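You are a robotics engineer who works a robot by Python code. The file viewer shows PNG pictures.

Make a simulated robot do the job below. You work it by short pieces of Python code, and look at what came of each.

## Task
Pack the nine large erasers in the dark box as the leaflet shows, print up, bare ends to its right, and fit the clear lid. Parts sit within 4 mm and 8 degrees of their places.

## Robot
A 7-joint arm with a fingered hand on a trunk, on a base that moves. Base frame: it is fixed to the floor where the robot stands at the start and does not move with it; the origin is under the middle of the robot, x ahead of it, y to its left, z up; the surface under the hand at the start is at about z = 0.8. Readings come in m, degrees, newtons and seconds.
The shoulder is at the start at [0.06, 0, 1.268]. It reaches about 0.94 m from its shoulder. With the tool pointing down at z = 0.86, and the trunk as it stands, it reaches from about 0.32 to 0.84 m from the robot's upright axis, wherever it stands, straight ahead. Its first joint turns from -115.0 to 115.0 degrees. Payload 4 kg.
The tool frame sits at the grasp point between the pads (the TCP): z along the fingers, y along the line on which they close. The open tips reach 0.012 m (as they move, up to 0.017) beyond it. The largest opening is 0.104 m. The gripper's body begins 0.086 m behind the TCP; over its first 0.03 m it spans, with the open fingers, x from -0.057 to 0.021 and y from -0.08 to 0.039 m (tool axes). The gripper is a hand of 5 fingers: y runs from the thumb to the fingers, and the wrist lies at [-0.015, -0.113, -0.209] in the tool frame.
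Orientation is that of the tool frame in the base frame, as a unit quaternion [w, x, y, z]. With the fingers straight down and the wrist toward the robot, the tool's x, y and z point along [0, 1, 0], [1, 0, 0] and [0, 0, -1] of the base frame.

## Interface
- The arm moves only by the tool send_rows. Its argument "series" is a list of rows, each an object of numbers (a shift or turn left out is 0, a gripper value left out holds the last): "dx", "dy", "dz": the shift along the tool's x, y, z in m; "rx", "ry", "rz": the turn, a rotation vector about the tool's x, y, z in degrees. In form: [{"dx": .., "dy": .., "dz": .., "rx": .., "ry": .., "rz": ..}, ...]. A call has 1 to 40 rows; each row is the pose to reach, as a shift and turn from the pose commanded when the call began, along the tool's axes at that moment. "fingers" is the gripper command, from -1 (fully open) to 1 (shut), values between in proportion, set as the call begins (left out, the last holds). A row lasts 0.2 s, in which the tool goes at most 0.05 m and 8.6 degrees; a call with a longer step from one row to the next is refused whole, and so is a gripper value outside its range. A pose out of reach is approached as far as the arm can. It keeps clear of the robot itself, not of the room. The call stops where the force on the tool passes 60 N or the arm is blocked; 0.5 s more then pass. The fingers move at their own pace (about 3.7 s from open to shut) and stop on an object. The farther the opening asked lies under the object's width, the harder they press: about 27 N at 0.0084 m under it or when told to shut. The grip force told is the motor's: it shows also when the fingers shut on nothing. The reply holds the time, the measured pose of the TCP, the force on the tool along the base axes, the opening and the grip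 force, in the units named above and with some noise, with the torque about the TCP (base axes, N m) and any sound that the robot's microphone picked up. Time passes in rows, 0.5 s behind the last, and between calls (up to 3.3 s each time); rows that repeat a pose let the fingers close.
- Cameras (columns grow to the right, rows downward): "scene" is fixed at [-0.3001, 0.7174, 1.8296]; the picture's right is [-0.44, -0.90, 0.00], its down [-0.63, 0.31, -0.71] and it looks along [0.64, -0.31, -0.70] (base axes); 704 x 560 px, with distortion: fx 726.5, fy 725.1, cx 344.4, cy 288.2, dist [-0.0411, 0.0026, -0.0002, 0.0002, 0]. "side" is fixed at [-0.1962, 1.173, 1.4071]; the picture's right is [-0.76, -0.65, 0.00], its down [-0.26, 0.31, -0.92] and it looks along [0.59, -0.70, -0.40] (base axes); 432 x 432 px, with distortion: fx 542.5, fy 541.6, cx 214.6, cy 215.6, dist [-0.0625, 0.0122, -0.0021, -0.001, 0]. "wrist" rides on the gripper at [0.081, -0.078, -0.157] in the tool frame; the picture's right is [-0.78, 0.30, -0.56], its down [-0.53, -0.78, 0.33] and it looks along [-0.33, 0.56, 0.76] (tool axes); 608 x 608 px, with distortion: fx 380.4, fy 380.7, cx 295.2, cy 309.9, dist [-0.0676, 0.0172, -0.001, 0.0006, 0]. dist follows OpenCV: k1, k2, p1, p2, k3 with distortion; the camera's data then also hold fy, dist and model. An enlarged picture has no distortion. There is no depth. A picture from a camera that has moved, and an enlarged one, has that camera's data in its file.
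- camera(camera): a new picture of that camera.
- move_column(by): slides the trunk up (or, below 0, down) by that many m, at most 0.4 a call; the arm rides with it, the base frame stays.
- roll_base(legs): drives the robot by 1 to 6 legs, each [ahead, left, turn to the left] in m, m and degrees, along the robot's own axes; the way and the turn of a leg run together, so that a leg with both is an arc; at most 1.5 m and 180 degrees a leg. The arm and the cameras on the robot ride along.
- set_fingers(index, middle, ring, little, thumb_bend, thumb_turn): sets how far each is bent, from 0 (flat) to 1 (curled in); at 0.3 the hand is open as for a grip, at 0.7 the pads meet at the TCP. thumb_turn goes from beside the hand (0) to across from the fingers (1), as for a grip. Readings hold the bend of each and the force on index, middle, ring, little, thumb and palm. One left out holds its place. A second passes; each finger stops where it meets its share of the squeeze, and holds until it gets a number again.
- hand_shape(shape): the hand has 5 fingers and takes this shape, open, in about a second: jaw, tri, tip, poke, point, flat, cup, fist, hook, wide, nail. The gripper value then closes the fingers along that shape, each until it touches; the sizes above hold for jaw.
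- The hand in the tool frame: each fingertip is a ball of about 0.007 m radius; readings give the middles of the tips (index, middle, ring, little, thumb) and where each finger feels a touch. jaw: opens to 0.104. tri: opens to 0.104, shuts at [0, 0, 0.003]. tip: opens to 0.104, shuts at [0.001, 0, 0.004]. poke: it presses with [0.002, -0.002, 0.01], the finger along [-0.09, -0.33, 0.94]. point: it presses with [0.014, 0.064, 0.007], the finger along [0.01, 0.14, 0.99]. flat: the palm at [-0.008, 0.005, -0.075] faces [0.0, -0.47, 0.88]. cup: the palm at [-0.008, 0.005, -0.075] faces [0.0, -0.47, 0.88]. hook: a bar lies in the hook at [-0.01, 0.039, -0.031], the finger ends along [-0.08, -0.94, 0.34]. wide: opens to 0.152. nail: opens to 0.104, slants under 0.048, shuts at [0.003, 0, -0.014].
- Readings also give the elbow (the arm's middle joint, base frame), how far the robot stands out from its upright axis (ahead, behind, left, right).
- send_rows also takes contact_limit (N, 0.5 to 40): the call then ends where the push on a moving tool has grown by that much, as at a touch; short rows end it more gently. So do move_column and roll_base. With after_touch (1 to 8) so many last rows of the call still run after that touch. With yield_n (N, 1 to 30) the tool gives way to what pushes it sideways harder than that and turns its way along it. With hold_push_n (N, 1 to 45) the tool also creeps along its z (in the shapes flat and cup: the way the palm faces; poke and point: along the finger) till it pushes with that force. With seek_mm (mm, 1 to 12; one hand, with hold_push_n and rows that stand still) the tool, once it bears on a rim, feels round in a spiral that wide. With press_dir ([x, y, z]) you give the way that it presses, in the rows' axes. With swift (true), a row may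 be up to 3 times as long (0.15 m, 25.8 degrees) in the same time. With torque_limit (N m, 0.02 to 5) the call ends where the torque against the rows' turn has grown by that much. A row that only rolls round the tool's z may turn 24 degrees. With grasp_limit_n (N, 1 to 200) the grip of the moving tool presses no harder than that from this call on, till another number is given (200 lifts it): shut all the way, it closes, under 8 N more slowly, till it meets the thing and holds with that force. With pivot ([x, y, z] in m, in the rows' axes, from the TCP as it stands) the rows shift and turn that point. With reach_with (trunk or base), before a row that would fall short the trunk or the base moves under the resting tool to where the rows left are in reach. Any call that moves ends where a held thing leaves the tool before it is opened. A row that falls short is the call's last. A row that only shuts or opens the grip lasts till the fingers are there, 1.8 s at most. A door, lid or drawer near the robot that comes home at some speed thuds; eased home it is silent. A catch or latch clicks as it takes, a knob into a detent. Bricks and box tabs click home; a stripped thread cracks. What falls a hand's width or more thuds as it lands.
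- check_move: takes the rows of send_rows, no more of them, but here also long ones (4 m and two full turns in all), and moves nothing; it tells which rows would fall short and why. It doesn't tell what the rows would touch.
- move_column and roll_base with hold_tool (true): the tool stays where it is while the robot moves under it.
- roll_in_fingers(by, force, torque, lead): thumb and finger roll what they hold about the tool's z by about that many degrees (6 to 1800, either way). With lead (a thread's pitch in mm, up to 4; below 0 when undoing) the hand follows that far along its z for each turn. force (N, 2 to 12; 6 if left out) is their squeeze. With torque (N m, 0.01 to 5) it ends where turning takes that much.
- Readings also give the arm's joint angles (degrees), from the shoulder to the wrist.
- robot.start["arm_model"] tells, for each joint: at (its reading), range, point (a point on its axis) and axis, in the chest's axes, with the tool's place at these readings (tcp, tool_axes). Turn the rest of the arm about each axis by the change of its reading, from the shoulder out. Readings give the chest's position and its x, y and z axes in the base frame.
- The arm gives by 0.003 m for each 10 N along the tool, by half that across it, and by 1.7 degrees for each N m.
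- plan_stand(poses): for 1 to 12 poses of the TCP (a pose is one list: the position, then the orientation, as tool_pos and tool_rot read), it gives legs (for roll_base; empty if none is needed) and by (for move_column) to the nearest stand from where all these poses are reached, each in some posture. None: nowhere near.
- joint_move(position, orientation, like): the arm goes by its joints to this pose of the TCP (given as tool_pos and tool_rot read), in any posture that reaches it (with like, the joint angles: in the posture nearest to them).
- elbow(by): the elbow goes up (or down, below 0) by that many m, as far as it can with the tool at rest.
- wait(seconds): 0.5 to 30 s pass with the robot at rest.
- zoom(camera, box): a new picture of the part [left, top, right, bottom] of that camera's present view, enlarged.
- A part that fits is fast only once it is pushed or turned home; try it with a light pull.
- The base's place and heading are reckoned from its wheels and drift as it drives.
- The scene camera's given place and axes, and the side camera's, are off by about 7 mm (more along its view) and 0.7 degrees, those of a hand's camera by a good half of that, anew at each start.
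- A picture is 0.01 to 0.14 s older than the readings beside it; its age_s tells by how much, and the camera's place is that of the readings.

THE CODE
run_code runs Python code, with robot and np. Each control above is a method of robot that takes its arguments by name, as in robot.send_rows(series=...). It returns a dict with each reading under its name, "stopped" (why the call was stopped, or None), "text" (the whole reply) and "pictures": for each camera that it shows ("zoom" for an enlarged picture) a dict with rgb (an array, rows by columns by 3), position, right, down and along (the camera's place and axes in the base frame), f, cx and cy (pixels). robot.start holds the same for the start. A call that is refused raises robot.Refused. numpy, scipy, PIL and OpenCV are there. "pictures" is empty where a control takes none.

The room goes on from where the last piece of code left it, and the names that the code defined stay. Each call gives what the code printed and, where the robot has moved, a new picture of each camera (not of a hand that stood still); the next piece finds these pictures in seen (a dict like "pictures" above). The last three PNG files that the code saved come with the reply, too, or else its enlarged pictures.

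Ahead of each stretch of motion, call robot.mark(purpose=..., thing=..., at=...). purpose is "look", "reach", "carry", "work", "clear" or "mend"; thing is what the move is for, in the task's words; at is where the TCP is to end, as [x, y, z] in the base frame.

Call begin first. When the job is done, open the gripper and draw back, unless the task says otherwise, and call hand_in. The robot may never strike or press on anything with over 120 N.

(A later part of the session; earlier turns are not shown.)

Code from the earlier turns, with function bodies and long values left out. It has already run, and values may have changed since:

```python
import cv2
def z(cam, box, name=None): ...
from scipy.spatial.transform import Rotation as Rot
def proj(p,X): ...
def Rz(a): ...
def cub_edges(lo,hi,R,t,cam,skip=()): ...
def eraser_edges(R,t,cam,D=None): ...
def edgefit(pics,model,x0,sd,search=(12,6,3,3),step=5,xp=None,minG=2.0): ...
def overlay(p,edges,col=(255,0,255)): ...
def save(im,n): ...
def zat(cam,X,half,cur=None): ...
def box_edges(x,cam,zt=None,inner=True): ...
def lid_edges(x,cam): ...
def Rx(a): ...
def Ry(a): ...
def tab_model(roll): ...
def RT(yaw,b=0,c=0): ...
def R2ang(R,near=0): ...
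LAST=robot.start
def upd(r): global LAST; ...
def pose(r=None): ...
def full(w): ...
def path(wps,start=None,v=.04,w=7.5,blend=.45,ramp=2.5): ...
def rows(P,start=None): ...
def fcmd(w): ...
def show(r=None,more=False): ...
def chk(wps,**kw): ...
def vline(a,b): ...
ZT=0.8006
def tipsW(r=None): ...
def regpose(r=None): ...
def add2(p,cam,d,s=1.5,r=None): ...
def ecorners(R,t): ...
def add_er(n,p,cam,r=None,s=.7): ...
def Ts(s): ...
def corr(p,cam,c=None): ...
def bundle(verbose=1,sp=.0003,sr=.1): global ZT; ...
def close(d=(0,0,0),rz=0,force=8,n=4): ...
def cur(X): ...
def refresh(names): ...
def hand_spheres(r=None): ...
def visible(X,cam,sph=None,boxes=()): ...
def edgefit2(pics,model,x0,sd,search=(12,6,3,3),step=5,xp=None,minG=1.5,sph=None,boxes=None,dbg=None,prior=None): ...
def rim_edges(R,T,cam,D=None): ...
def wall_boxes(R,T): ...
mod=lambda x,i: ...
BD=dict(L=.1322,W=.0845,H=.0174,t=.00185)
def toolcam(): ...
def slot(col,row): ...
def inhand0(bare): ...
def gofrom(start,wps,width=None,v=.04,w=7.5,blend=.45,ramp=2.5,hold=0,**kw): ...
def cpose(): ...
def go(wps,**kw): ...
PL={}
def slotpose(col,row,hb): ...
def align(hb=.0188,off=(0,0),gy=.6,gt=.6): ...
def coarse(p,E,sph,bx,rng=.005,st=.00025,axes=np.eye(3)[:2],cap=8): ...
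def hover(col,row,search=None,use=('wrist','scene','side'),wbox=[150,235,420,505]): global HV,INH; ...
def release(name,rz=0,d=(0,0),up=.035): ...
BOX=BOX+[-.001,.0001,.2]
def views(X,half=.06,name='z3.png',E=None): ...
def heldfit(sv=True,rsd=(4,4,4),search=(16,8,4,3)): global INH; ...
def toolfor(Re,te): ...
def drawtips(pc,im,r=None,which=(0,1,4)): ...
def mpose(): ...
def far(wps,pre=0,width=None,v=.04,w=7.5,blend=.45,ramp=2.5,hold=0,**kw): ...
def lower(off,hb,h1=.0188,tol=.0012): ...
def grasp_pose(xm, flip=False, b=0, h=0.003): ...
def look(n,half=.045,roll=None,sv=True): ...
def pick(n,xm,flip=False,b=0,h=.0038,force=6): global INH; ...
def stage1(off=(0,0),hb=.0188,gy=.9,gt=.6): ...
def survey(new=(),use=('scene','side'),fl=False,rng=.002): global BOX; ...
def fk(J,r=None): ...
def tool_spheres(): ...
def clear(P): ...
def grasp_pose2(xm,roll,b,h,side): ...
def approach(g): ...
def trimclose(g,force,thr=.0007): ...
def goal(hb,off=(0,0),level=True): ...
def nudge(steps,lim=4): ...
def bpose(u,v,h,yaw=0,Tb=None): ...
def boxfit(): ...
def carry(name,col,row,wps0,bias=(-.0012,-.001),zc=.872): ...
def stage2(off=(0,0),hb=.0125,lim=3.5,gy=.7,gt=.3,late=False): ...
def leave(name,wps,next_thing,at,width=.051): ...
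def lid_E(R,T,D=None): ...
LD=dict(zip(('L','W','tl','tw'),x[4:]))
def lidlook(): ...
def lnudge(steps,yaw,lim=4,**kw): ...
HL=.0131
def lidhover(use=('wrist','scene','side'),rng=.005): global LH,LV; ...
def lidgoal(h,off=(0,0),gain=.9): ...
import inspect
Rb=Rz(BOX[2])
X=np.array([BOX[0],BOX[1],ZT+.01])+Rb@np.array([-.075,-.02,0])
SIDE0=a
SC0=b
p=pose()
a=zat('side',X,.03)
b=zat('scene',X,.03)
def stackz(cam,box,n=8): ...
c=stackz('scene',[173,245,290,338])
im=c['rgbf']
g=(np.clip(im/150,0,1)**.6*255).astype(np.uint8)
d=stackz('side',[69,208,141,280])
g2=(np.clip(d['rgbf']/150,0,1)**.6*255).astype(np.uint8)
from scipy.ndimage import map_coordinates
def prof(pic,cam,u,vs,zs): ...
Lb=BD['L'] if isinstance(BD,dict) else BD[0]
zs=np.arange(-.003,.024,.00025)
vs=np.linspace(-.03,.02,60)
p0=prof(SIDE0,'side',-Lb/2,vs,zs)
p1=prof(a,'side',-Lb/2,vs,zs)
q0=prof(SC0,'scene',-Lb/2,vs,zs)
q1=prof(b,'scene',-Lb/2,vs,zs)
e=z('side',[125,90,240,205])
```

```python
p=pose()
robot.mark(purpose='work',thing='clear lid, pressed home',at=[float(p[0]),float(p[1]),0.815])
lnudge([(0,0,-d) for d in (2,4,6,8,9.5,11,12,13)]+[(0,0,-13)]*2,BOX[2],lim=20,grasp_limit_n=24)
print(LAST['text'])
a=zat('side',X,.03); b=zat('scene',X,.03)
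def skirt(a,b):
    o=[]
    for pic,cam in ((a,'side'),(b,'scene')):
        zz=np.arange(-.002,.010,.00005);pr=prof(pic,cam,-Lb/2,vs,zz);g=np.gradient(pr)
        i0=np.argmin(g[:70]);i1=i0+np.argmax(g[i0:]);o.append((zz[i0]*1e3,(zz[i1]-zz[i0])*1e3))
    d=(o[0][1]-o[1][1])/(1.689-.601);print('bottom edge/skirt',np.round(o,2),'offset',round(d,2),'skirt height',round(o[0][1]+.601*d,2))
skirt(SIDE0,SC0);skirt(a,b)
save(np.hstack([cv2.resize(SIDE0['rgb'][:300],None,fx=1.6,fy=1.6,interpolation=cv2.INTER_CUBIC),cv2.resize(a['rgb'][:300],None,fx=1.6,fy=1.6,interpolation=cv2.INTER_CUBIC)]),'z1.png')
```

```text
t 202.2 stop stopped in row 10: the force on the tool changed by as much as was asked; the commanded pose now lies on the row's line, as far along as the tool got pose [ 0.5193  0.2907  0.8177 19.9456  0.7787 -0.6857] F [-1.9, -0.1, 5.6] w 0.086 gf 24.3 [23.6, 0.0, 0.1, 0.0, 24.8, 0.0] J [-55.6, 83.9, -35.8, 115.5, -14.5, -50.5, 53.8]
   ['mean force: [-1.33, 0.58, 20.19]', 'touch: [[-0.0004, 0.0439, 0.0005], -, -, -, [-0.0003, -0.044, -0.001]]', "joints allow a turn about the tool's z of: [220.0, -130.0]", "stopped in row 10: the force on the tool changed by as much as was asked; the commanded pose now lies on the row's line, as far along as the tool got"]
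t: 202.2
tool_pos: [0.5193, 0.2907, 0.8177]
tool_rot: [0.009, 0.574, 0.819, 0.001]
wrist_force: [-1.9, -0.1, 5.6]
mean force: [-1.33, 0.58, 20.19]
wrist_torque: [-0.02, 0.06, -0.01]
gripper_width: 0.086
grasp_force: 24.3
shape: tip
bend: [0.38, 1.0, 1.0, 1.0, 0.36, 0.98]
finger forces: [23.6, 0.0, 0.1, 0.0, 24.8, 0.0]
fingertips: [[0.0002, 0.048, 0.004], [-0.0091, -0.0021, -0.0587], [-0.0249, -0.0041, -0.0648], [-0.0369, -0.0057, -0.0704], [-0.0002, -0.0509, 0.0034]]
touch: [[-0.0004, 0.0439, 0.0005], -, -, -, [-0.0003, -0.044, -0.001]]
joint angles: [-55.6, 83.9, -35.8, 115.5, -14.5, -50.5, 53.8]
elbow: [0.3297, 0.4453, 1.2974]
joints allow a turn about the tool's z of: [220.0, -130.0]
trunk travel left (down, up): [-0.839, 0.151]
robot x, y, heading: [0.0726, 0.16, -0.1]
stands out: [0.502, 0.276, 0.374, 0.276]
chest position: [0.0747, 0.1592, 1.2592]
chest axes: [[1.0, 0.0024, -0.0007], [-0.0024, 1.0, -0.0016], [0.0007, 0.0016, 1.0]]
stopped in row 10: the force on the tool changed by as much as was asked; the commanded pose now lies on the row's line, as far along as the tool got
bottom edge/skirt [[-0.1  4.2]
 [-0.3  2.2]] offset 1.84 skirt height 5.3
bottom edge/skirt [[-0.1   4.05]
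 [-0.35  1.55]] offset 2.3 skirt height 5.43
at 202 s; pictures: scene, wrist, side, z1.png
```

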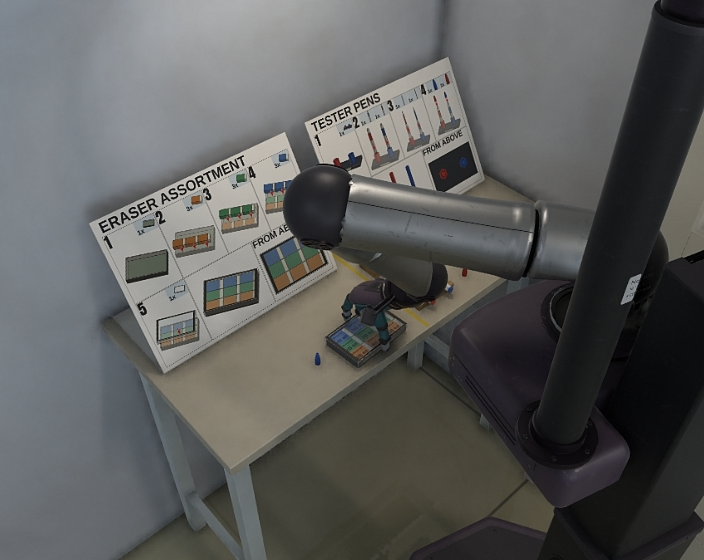

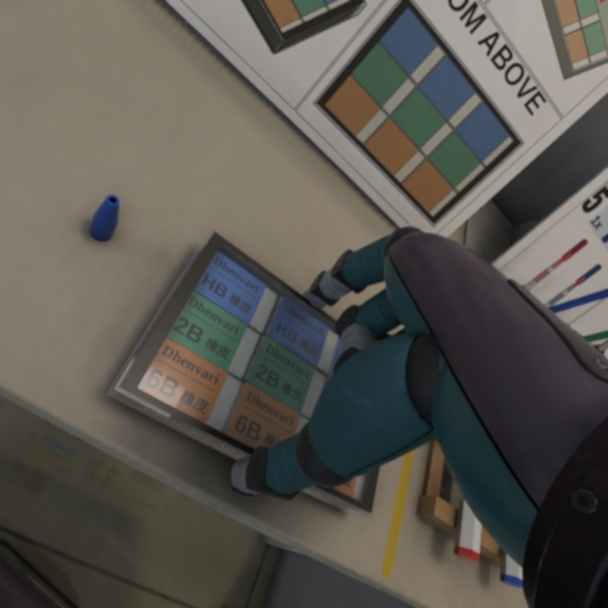

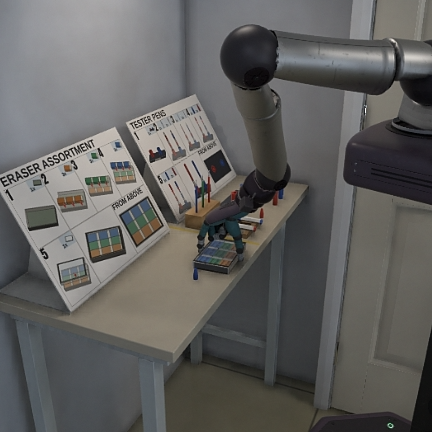

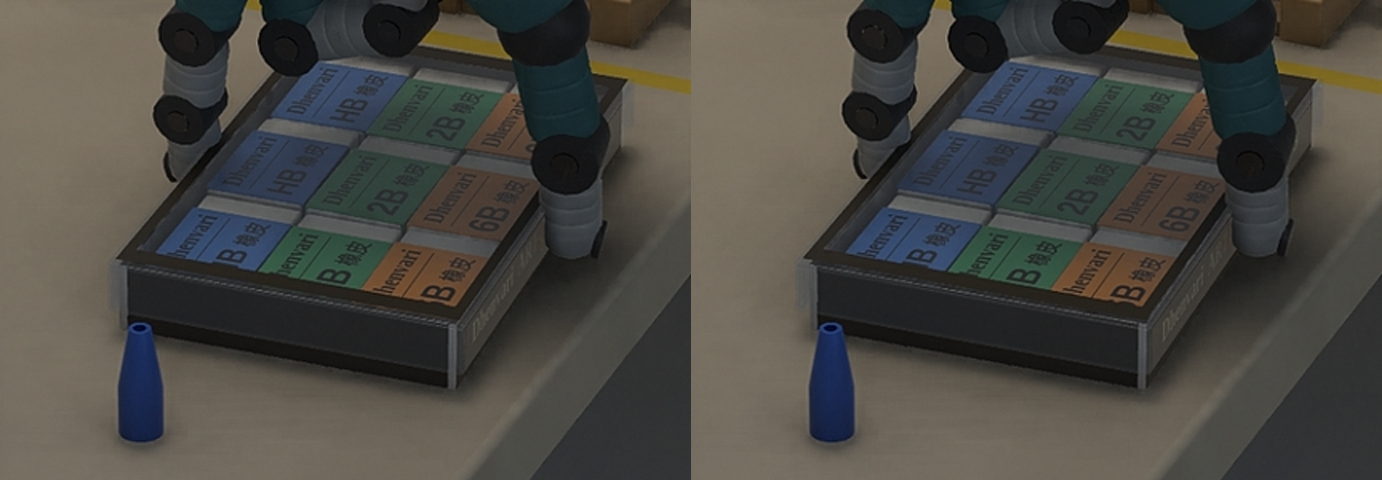

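```python
s=mpose()
s1=s+[0,0,.0015,0,0,0]
wps=[[s[0],s[1],.89,s[3],s[4],s[5]],[.48,.25,.99,s[3],0,0]]
Pp=path(wps,start=s1,v=.035)
print(clear(Pp),len(Pp))
Pp=[s1]*7+list(Pp)
t=robot.check_move(series=rows(Pp,s))['text'];print(t)
assert t.startswith('every row')
robot.mark(purpose='clear',thing='clear lid on the dark box',at=[.48,.25,.99])
upd(robot.send_rows(series=rows(Pp,s),fingers=-1));show()
a=zat('side',X,.03); b=zat('scene',X,.03);skirt(a,b)
views([BOX[0],BOX[1],ZT+.012],.09)
```

```text
{'table': 12} 8
every row is in reach
fingertips at the last pose, as now bent (base frame): [[0.525, 0.268, 0.983], [0.481, 0.242, 1.045], [0.485, 0.226, 1.052], [0.487, 0.214, 1.057], [0.433, 0.234, 0.983]]
t 205.7 stop None pose [ 0.4782  0.2517  0.9874 19.7903  0.3472 -0.104 ] F [0.0, -0.2, 0.5] w 0.0967 gf 0.0 [0.1, 0.1, 0.0, 0.1, 0.0, 0.0] J [-57.5, 52.4, -50.6, 137.4, -39.9, -47.8, 55.1]
   ["joints allow a turn about the tool's z of: [240.0, -330.0]"]
bottom edge/skirt [[-0.05  4.35]
 [-0.3   2.05]] offset 2.11 skirt height 5.62
at 207 s; pictures: scene, wrist, side, z3.png
```

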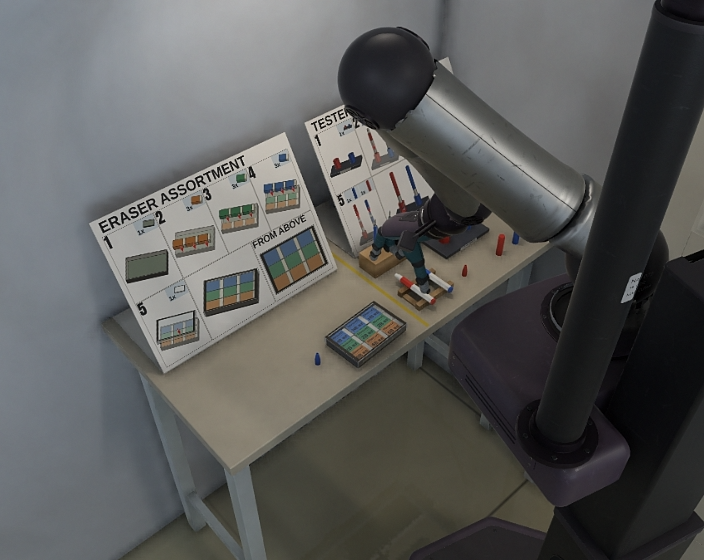

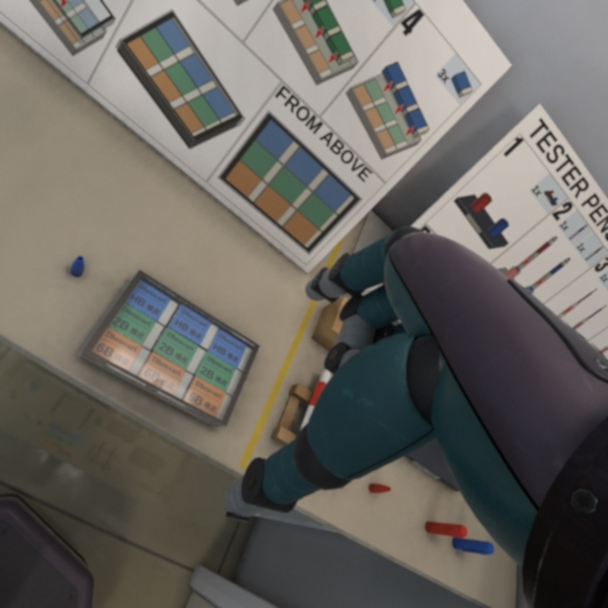

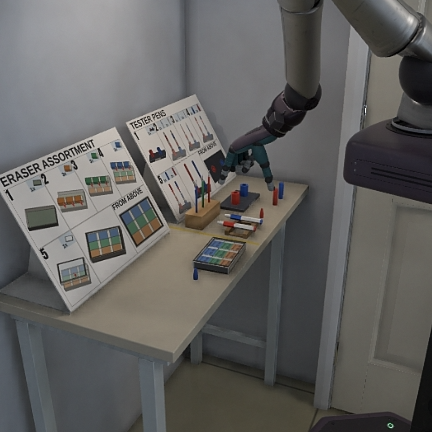

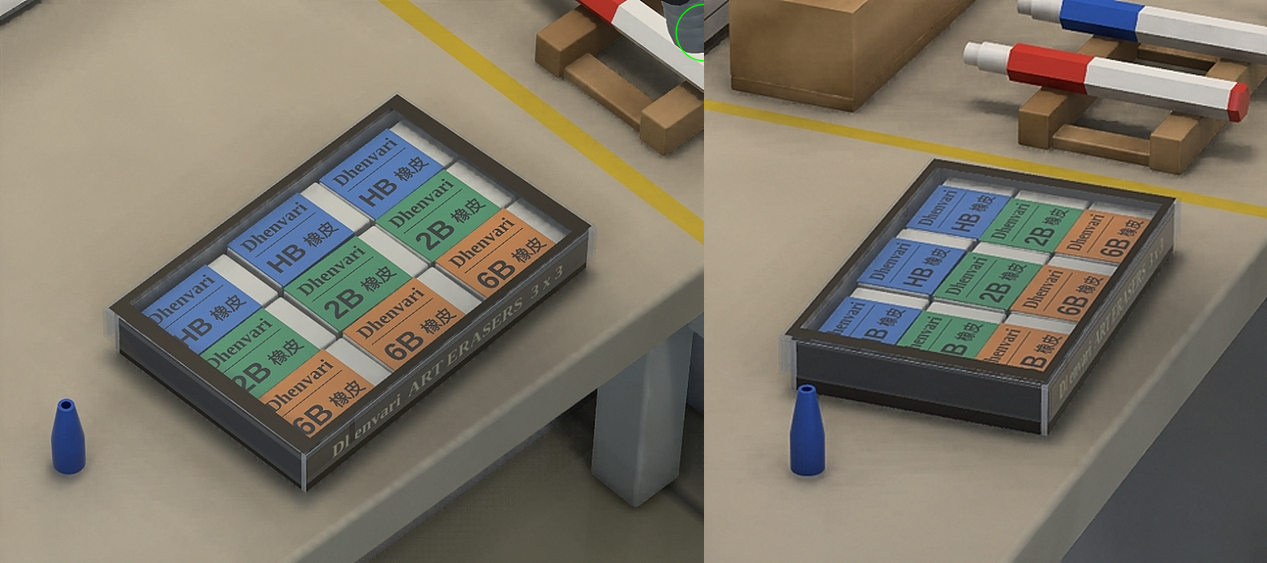

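```python
print(LAST['text'])
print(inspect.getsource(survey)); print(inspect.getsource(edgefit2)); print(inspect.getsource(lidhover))
w=zat('wrist',[BOX[0],BOX[1],ZT+.015],.09);save(w['rgb'],'z1.png')
s0=robot.start['pictures'];r1=robot.camera(camera='side')['pictures']['side'];r2=robot.camera(camera='scene')['pictures']['scene']
up=lambda im,k:cv2.resize(im,None,fx=k,fy=k,interpolation=cv2.INTER_CUBIC)
save(np.hstack([up(s0['side']['rgb'][130:350,110:330],3),up(r1['rgb'][130:350,110:330],3)]),'z2.png')
save(np.hstack([up(s0['scene']['rgb'][180:460,200:550],2),up(r2['rgb'][180:460,200:550],2)]),'z3.png')
```

```text
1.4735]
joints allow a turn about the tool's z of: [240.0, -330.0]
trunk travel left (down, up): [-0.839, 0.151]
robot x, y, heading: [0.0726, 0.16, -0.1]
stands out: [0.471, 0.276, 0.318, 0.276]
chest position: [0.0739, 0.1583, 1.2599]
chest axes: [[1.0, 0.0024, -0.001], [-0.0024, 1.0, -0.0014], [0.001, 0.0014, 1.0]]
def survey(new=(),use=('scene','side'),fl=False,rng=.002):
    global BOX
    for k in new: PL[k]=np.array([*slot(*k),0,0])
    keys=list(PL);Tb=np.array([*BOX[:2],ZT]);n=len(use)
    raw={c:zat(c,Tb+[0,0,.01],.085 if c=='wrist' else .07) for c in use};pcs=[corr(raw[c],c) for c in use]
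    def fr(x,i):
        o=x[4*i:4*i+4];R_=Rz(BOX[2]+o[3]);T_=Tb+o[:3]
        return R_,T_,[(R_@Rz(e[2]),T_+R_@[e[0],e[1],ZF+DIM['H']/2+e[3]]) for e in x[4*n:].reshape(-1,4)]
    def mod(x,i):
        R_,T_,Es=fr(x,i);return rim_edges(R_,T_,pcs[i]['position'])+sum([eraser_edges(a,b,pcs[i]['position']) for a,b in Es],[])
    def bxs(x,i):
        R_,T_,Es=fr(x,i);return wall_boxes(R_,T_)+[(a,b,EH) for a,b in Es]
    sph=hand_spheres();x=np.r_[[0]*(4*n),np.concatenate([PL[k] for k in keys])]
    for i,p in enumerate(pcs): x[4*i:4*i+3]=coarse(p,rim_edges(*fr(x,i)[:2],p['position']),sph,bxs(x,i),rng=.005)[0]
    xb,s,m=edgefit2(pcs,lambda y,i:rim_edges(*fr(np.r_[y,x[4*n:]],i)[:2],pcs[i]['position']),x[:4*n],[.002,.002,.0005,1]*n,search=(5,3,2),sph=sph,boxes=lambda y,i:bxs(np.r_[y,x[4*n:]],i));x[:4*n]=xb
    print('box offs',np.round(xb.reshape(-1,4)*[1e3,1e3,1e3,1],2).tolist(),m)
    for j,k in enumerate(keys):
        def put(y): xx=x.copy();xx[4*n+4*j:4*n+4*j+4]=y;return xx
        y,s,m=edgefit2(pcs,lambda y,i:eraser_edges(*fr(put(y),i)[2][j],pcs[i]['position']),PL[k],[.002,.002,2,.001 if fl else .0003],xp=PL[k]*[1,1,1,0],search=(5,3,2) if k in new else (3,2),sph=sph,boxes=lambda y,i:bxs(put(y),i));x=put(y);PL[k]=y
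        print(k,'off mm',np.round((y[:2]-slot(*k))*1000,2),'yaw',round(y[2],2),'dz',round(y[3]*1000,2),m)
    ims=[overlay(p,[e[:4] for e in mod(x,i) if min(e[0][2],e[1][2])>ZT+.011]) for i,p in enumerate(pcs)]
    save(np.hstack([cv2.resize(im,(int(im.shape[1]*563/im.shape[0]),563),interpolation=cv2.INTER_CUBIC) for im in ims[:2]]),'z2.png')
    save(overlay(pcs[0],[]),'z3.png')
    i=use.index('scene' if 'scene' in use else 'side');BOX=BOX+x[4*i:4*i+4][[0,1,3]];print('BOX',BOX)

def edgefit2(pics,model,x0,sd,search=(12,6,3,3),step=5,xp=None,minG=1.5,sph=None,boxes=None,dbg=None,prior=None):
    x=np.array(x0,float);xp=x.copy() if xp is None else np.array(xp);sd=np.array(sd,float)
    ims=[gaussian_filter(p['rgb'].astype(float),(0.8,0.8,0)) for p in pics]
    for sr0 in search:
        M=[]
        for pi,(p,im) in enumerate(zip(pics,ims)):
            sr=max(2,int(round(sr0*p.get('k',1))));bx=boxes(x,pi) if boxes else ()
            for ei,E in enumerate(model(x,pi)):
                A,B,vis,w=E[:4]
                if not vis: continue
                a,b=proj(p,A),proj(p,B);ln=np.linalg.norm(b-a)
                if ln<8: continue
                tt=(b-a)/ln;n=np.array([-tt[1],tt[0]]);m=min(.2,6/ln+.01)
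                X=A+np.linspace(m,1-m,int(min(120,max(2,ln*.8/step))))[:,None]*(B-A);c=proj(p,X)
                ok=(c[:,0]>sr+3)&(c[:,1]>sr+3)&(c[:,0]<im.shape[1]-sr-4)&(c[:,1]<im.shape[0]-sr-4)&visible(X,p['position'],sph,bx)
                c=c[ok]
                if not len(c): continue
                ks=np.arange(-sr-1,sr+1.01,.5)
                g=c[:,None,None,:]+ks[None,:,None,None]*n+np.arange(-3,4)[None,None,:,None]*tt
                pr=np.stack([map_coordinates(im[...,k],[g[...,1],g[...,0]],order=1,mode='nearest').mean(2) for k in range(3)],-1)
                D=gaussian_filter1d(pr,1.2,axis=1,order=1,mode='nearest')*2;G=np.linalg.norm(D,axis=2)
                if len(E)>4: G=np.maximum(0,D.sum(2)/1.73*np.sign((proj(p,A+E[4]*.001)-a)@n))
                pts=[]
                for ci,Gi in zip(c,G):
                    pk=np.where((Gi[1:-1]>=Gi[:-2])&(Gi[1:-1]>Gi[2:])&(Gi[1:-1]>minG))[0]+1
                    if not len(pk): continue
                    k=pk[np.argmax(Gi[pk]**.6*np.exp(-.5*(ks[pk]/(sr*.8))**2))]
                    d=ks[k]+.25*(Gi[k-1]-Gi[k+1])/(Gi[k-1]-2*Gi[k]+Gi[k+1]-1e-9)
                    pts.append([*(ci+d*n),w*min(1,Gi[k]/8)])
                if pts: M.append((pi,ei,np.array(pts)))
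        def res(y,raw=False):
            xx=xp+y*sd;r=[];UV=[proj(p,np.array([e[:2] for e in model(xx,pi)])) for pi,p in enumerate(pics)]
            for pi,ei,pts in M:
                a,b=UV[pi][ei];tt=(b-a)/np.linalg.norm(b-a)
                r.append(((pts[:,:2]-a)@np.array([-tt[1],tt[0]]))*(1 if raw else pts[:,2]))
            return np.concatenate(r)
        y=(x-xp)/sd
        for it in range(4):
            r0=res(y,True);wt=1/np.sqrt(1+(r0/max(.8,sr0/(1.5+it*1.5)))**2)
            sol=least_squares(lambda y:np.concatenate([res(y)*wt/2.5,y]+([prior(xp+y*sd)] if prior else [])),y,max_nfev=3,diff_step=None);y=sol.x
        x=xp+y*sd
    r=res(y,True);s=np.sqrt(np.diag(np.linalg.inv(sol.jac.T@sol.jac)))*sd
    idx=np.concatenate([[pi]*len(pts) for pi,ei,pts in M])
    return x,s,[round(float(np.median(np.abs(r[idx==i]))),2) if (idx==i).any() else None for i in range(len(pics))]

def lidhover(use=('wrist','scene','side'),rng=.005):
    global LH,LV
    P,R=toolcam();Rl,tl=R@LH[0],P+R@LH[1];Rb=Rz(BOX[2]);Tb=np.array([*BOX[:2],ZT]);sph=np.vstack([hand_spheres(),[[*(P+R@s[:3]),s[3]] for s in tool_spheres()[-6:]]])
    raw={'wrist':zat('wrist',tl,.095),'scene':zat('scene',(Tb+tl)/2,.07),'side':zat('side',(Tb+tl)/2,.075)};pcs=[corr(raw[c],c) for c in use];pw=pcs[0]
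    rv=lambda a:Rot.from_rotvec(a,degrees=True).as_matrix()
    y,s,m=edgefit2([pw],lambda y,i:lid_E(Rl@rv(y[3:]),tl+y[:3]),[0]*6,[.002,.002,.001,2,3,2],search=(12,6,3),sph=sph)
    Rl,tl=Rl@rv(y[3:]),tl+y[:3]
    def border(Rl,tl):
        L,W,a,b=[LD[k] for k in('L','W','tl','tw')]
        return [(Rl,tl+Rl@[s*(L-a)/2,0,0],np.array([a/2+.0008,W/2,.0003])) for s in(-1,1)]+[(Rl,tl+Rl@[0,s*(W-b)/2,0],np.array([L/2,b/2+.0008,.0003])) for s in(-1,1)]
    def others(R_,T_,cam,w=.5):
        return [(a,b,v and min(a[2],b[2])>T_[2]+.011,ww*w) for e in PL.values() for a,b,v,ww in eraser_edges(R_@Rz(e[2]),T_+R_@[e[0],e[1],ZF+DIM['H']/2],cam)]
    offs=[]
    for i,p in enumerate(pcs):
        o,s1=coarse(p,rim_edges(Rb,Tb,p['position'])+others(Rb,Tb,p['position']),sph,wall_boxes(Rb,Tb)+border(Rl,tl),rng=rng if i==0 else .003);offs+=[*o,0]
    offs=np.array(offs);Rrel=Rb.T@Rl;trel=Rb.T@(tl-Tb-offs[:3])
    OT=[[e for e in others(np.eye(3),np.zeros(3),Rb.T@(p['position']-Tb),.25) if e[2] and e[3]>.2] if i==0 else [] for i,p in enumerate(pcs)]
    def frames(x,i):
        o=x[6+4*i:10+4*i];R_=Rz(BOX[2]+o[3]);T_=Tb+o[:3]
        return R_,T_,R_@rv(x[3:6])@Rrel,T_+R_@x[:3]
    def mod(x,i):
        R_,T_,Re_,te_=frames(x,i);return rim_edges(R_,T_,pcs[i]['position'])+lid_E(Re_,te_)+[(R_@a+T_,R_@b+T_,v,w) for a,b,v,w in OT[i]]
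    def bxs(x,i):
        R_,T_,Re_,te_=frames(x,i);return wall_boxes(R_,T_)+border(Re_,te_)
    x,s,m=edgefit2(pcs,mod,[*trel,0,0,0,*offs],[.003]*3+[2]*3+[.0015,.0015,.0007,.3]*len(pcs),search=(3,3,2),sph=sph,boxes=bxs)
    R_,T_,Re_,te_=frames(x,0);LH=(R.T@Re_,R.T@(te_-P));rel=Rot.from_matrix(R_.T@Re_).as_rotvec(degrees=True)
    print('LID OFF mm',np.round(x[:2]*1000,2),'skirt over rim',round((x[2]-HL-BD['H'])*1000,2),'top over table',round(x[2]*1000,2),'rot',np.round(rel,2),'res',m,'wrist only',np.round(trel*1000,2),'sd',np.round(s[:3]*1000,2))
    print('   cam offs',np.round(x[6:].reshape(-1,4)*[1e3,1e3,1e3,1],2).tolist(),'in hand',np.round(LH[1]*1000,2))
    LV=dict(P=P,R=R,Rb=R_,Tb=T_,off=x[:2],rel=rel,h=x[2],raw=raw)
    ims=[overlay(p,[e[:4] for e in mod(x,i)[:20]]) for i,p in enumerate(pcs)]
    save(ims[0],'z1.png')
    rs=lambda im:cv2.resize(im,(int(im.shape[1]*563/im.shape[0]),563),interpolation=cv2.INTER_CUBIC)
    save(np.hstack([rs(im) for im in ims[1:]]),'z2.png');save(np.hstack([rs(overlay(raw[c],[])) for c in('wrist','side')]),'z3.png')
at 210 s; pictures: z1.png, z2.png, z3.png
```

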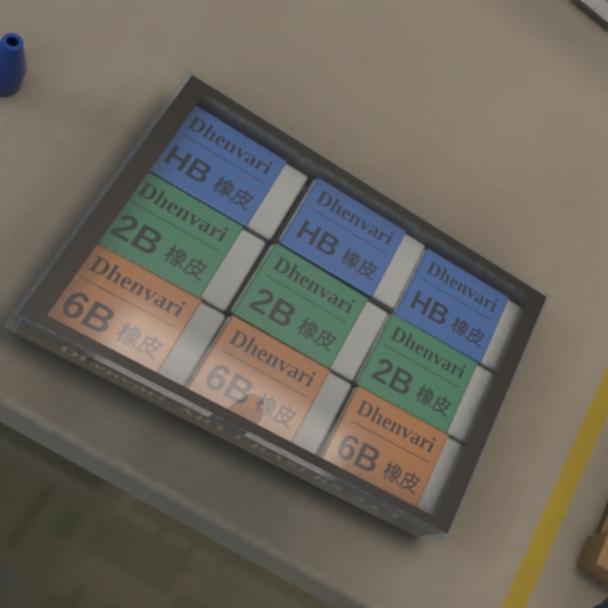

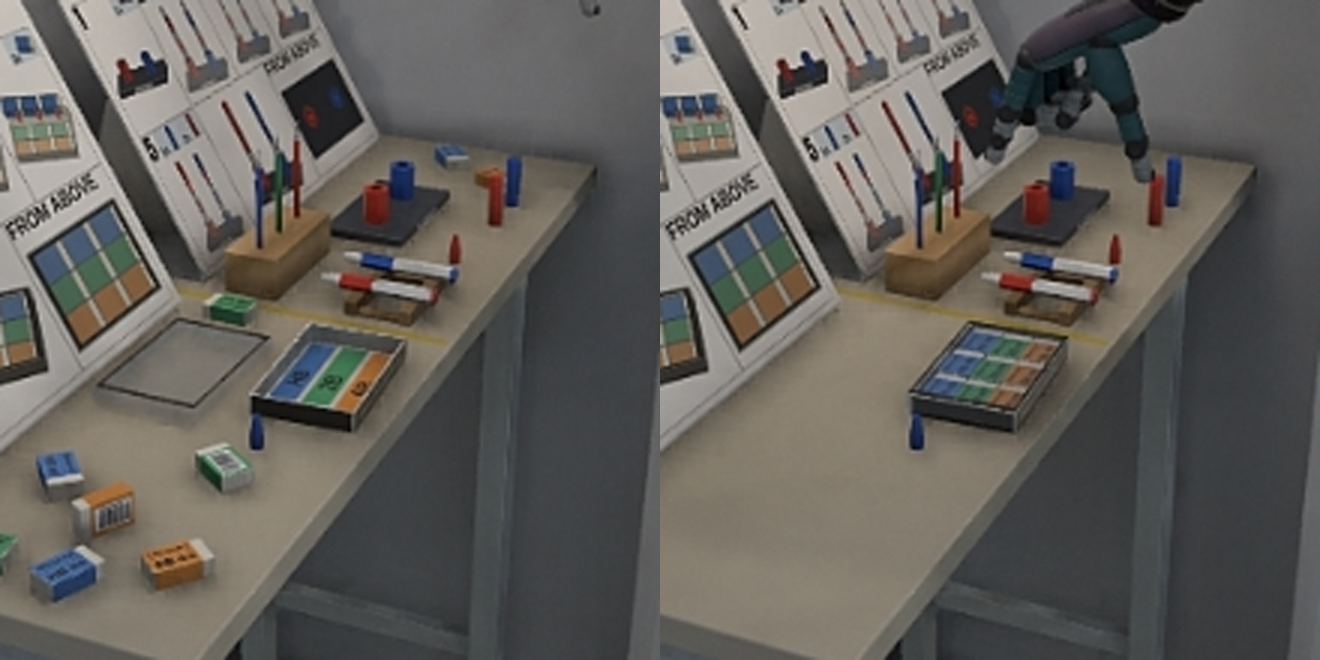

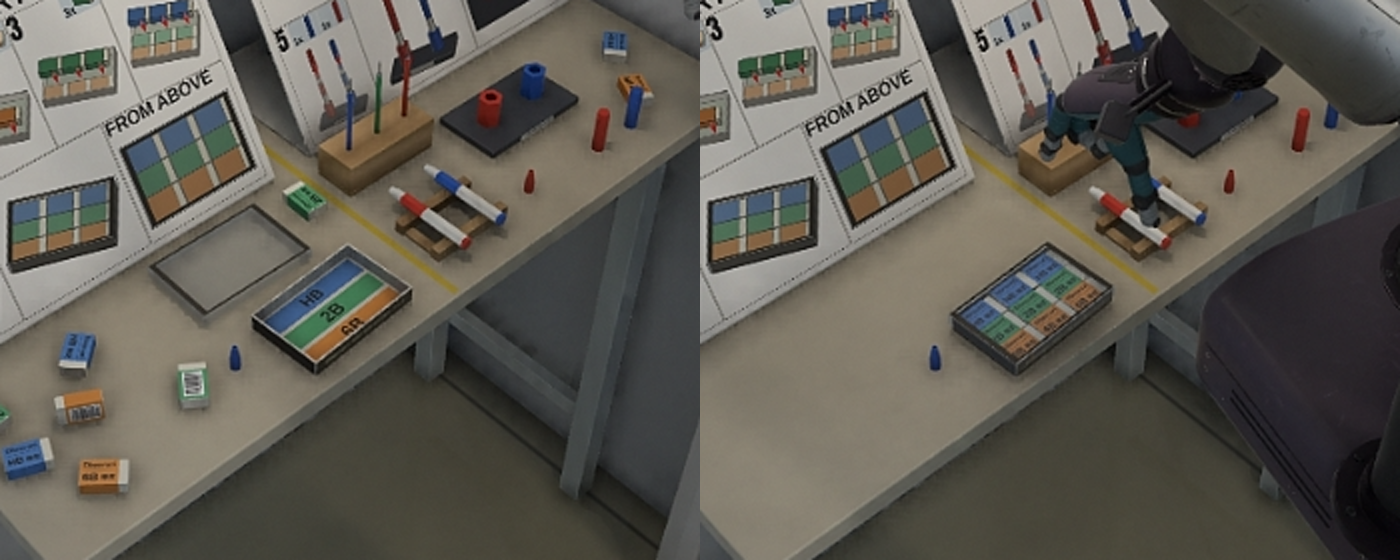

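```python
for k in ('gripper_width','grasp_force','bend','fingertips','finger forces','touch'): print(k,LAST.get(k))
Tl=np.array([BOX[0],BOX[1],ZT+.019])
pcs=[corr(zat(c,Tl,.07),c) for c in ('scene','side')]
rv=lambda a:Rot.from_rotvec(a,degrees=True).as_matrix()
y,sd_,m=edgefit2(pcs,lambda y,i:lid_E(Rb@rv(y[3:]),Tl+Rb@y[:3]),[0]*6,[.002,.002,.001,1,1,2],search=(4,3,2),sph=hand_spheres())
print('lid off mm',np.round(y[:2]*1e3,2),'top',round(19+y[2]*1e3,2),'rot',np.round(y[3:],2),m)
for k,e in PL.items(): print(k,np.round((e[:2]-slot(*k))*1e3,1),round(e[2],1))
```

```text
gripper_width 0.0967
grasp_force 0.0
bend [0.31, 0.93, 0.95, 0.96, 0.34, 0.97]
fingertips [[0.0003, 0.0575, 0.0034], [-0.0097, -0.0043, -0.0471], [-0.025, -0.0069, -0.0547], [-0.0359, -0.0079, -0.0613], [-0.0001, -0.06, 0.0014]]
finger forces [0.1, 0.1, 0.0, 0.1, 0.0, 0.0]
touch None
lid off mm [0.   0.91] top 19.41 rot [ 0.11  0.1  -0.13] [0.2, 0.27]
(1, -1) [ 0.6 -0.3] -0.2
(-1, -1) [ 0.5 -0.5] 0.0
(0, -1) [ 0.5 -0.1] -0.8
(0, 0) [ 0.4 -1.1] -1.0
(1, 0) [-0.2 -1.4] -0.2
(-1, 0) [ 0.1 -1.4] 0.0
(-1, 1) [ 0.3 -1.9] -0.1
(1, 1) [0.6 0.3] 0.3
(0, 1) [ 1.4 -1. ] -0.2
at 212 s; pictures: 810_zoom.png, 811_zoom.png
```

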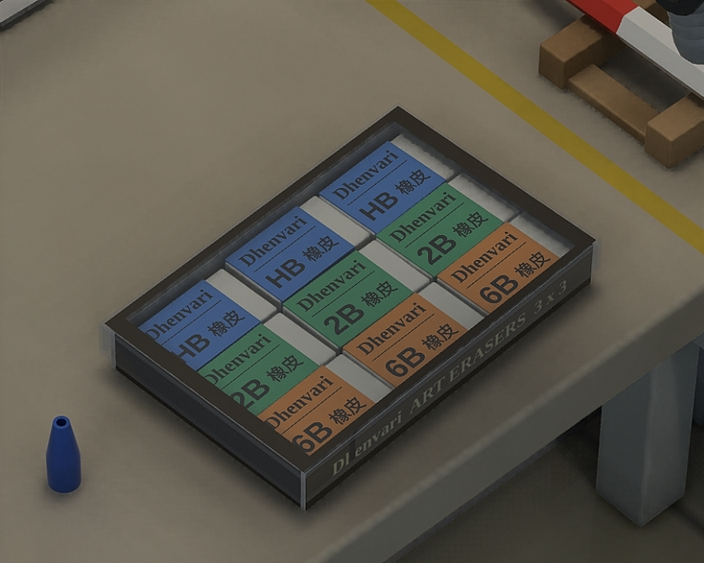

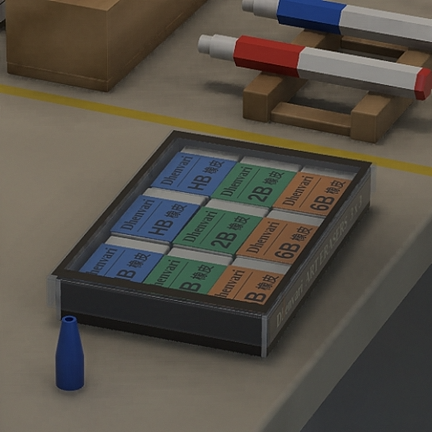

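Request:
hand_in()

```text
Handed in.
```

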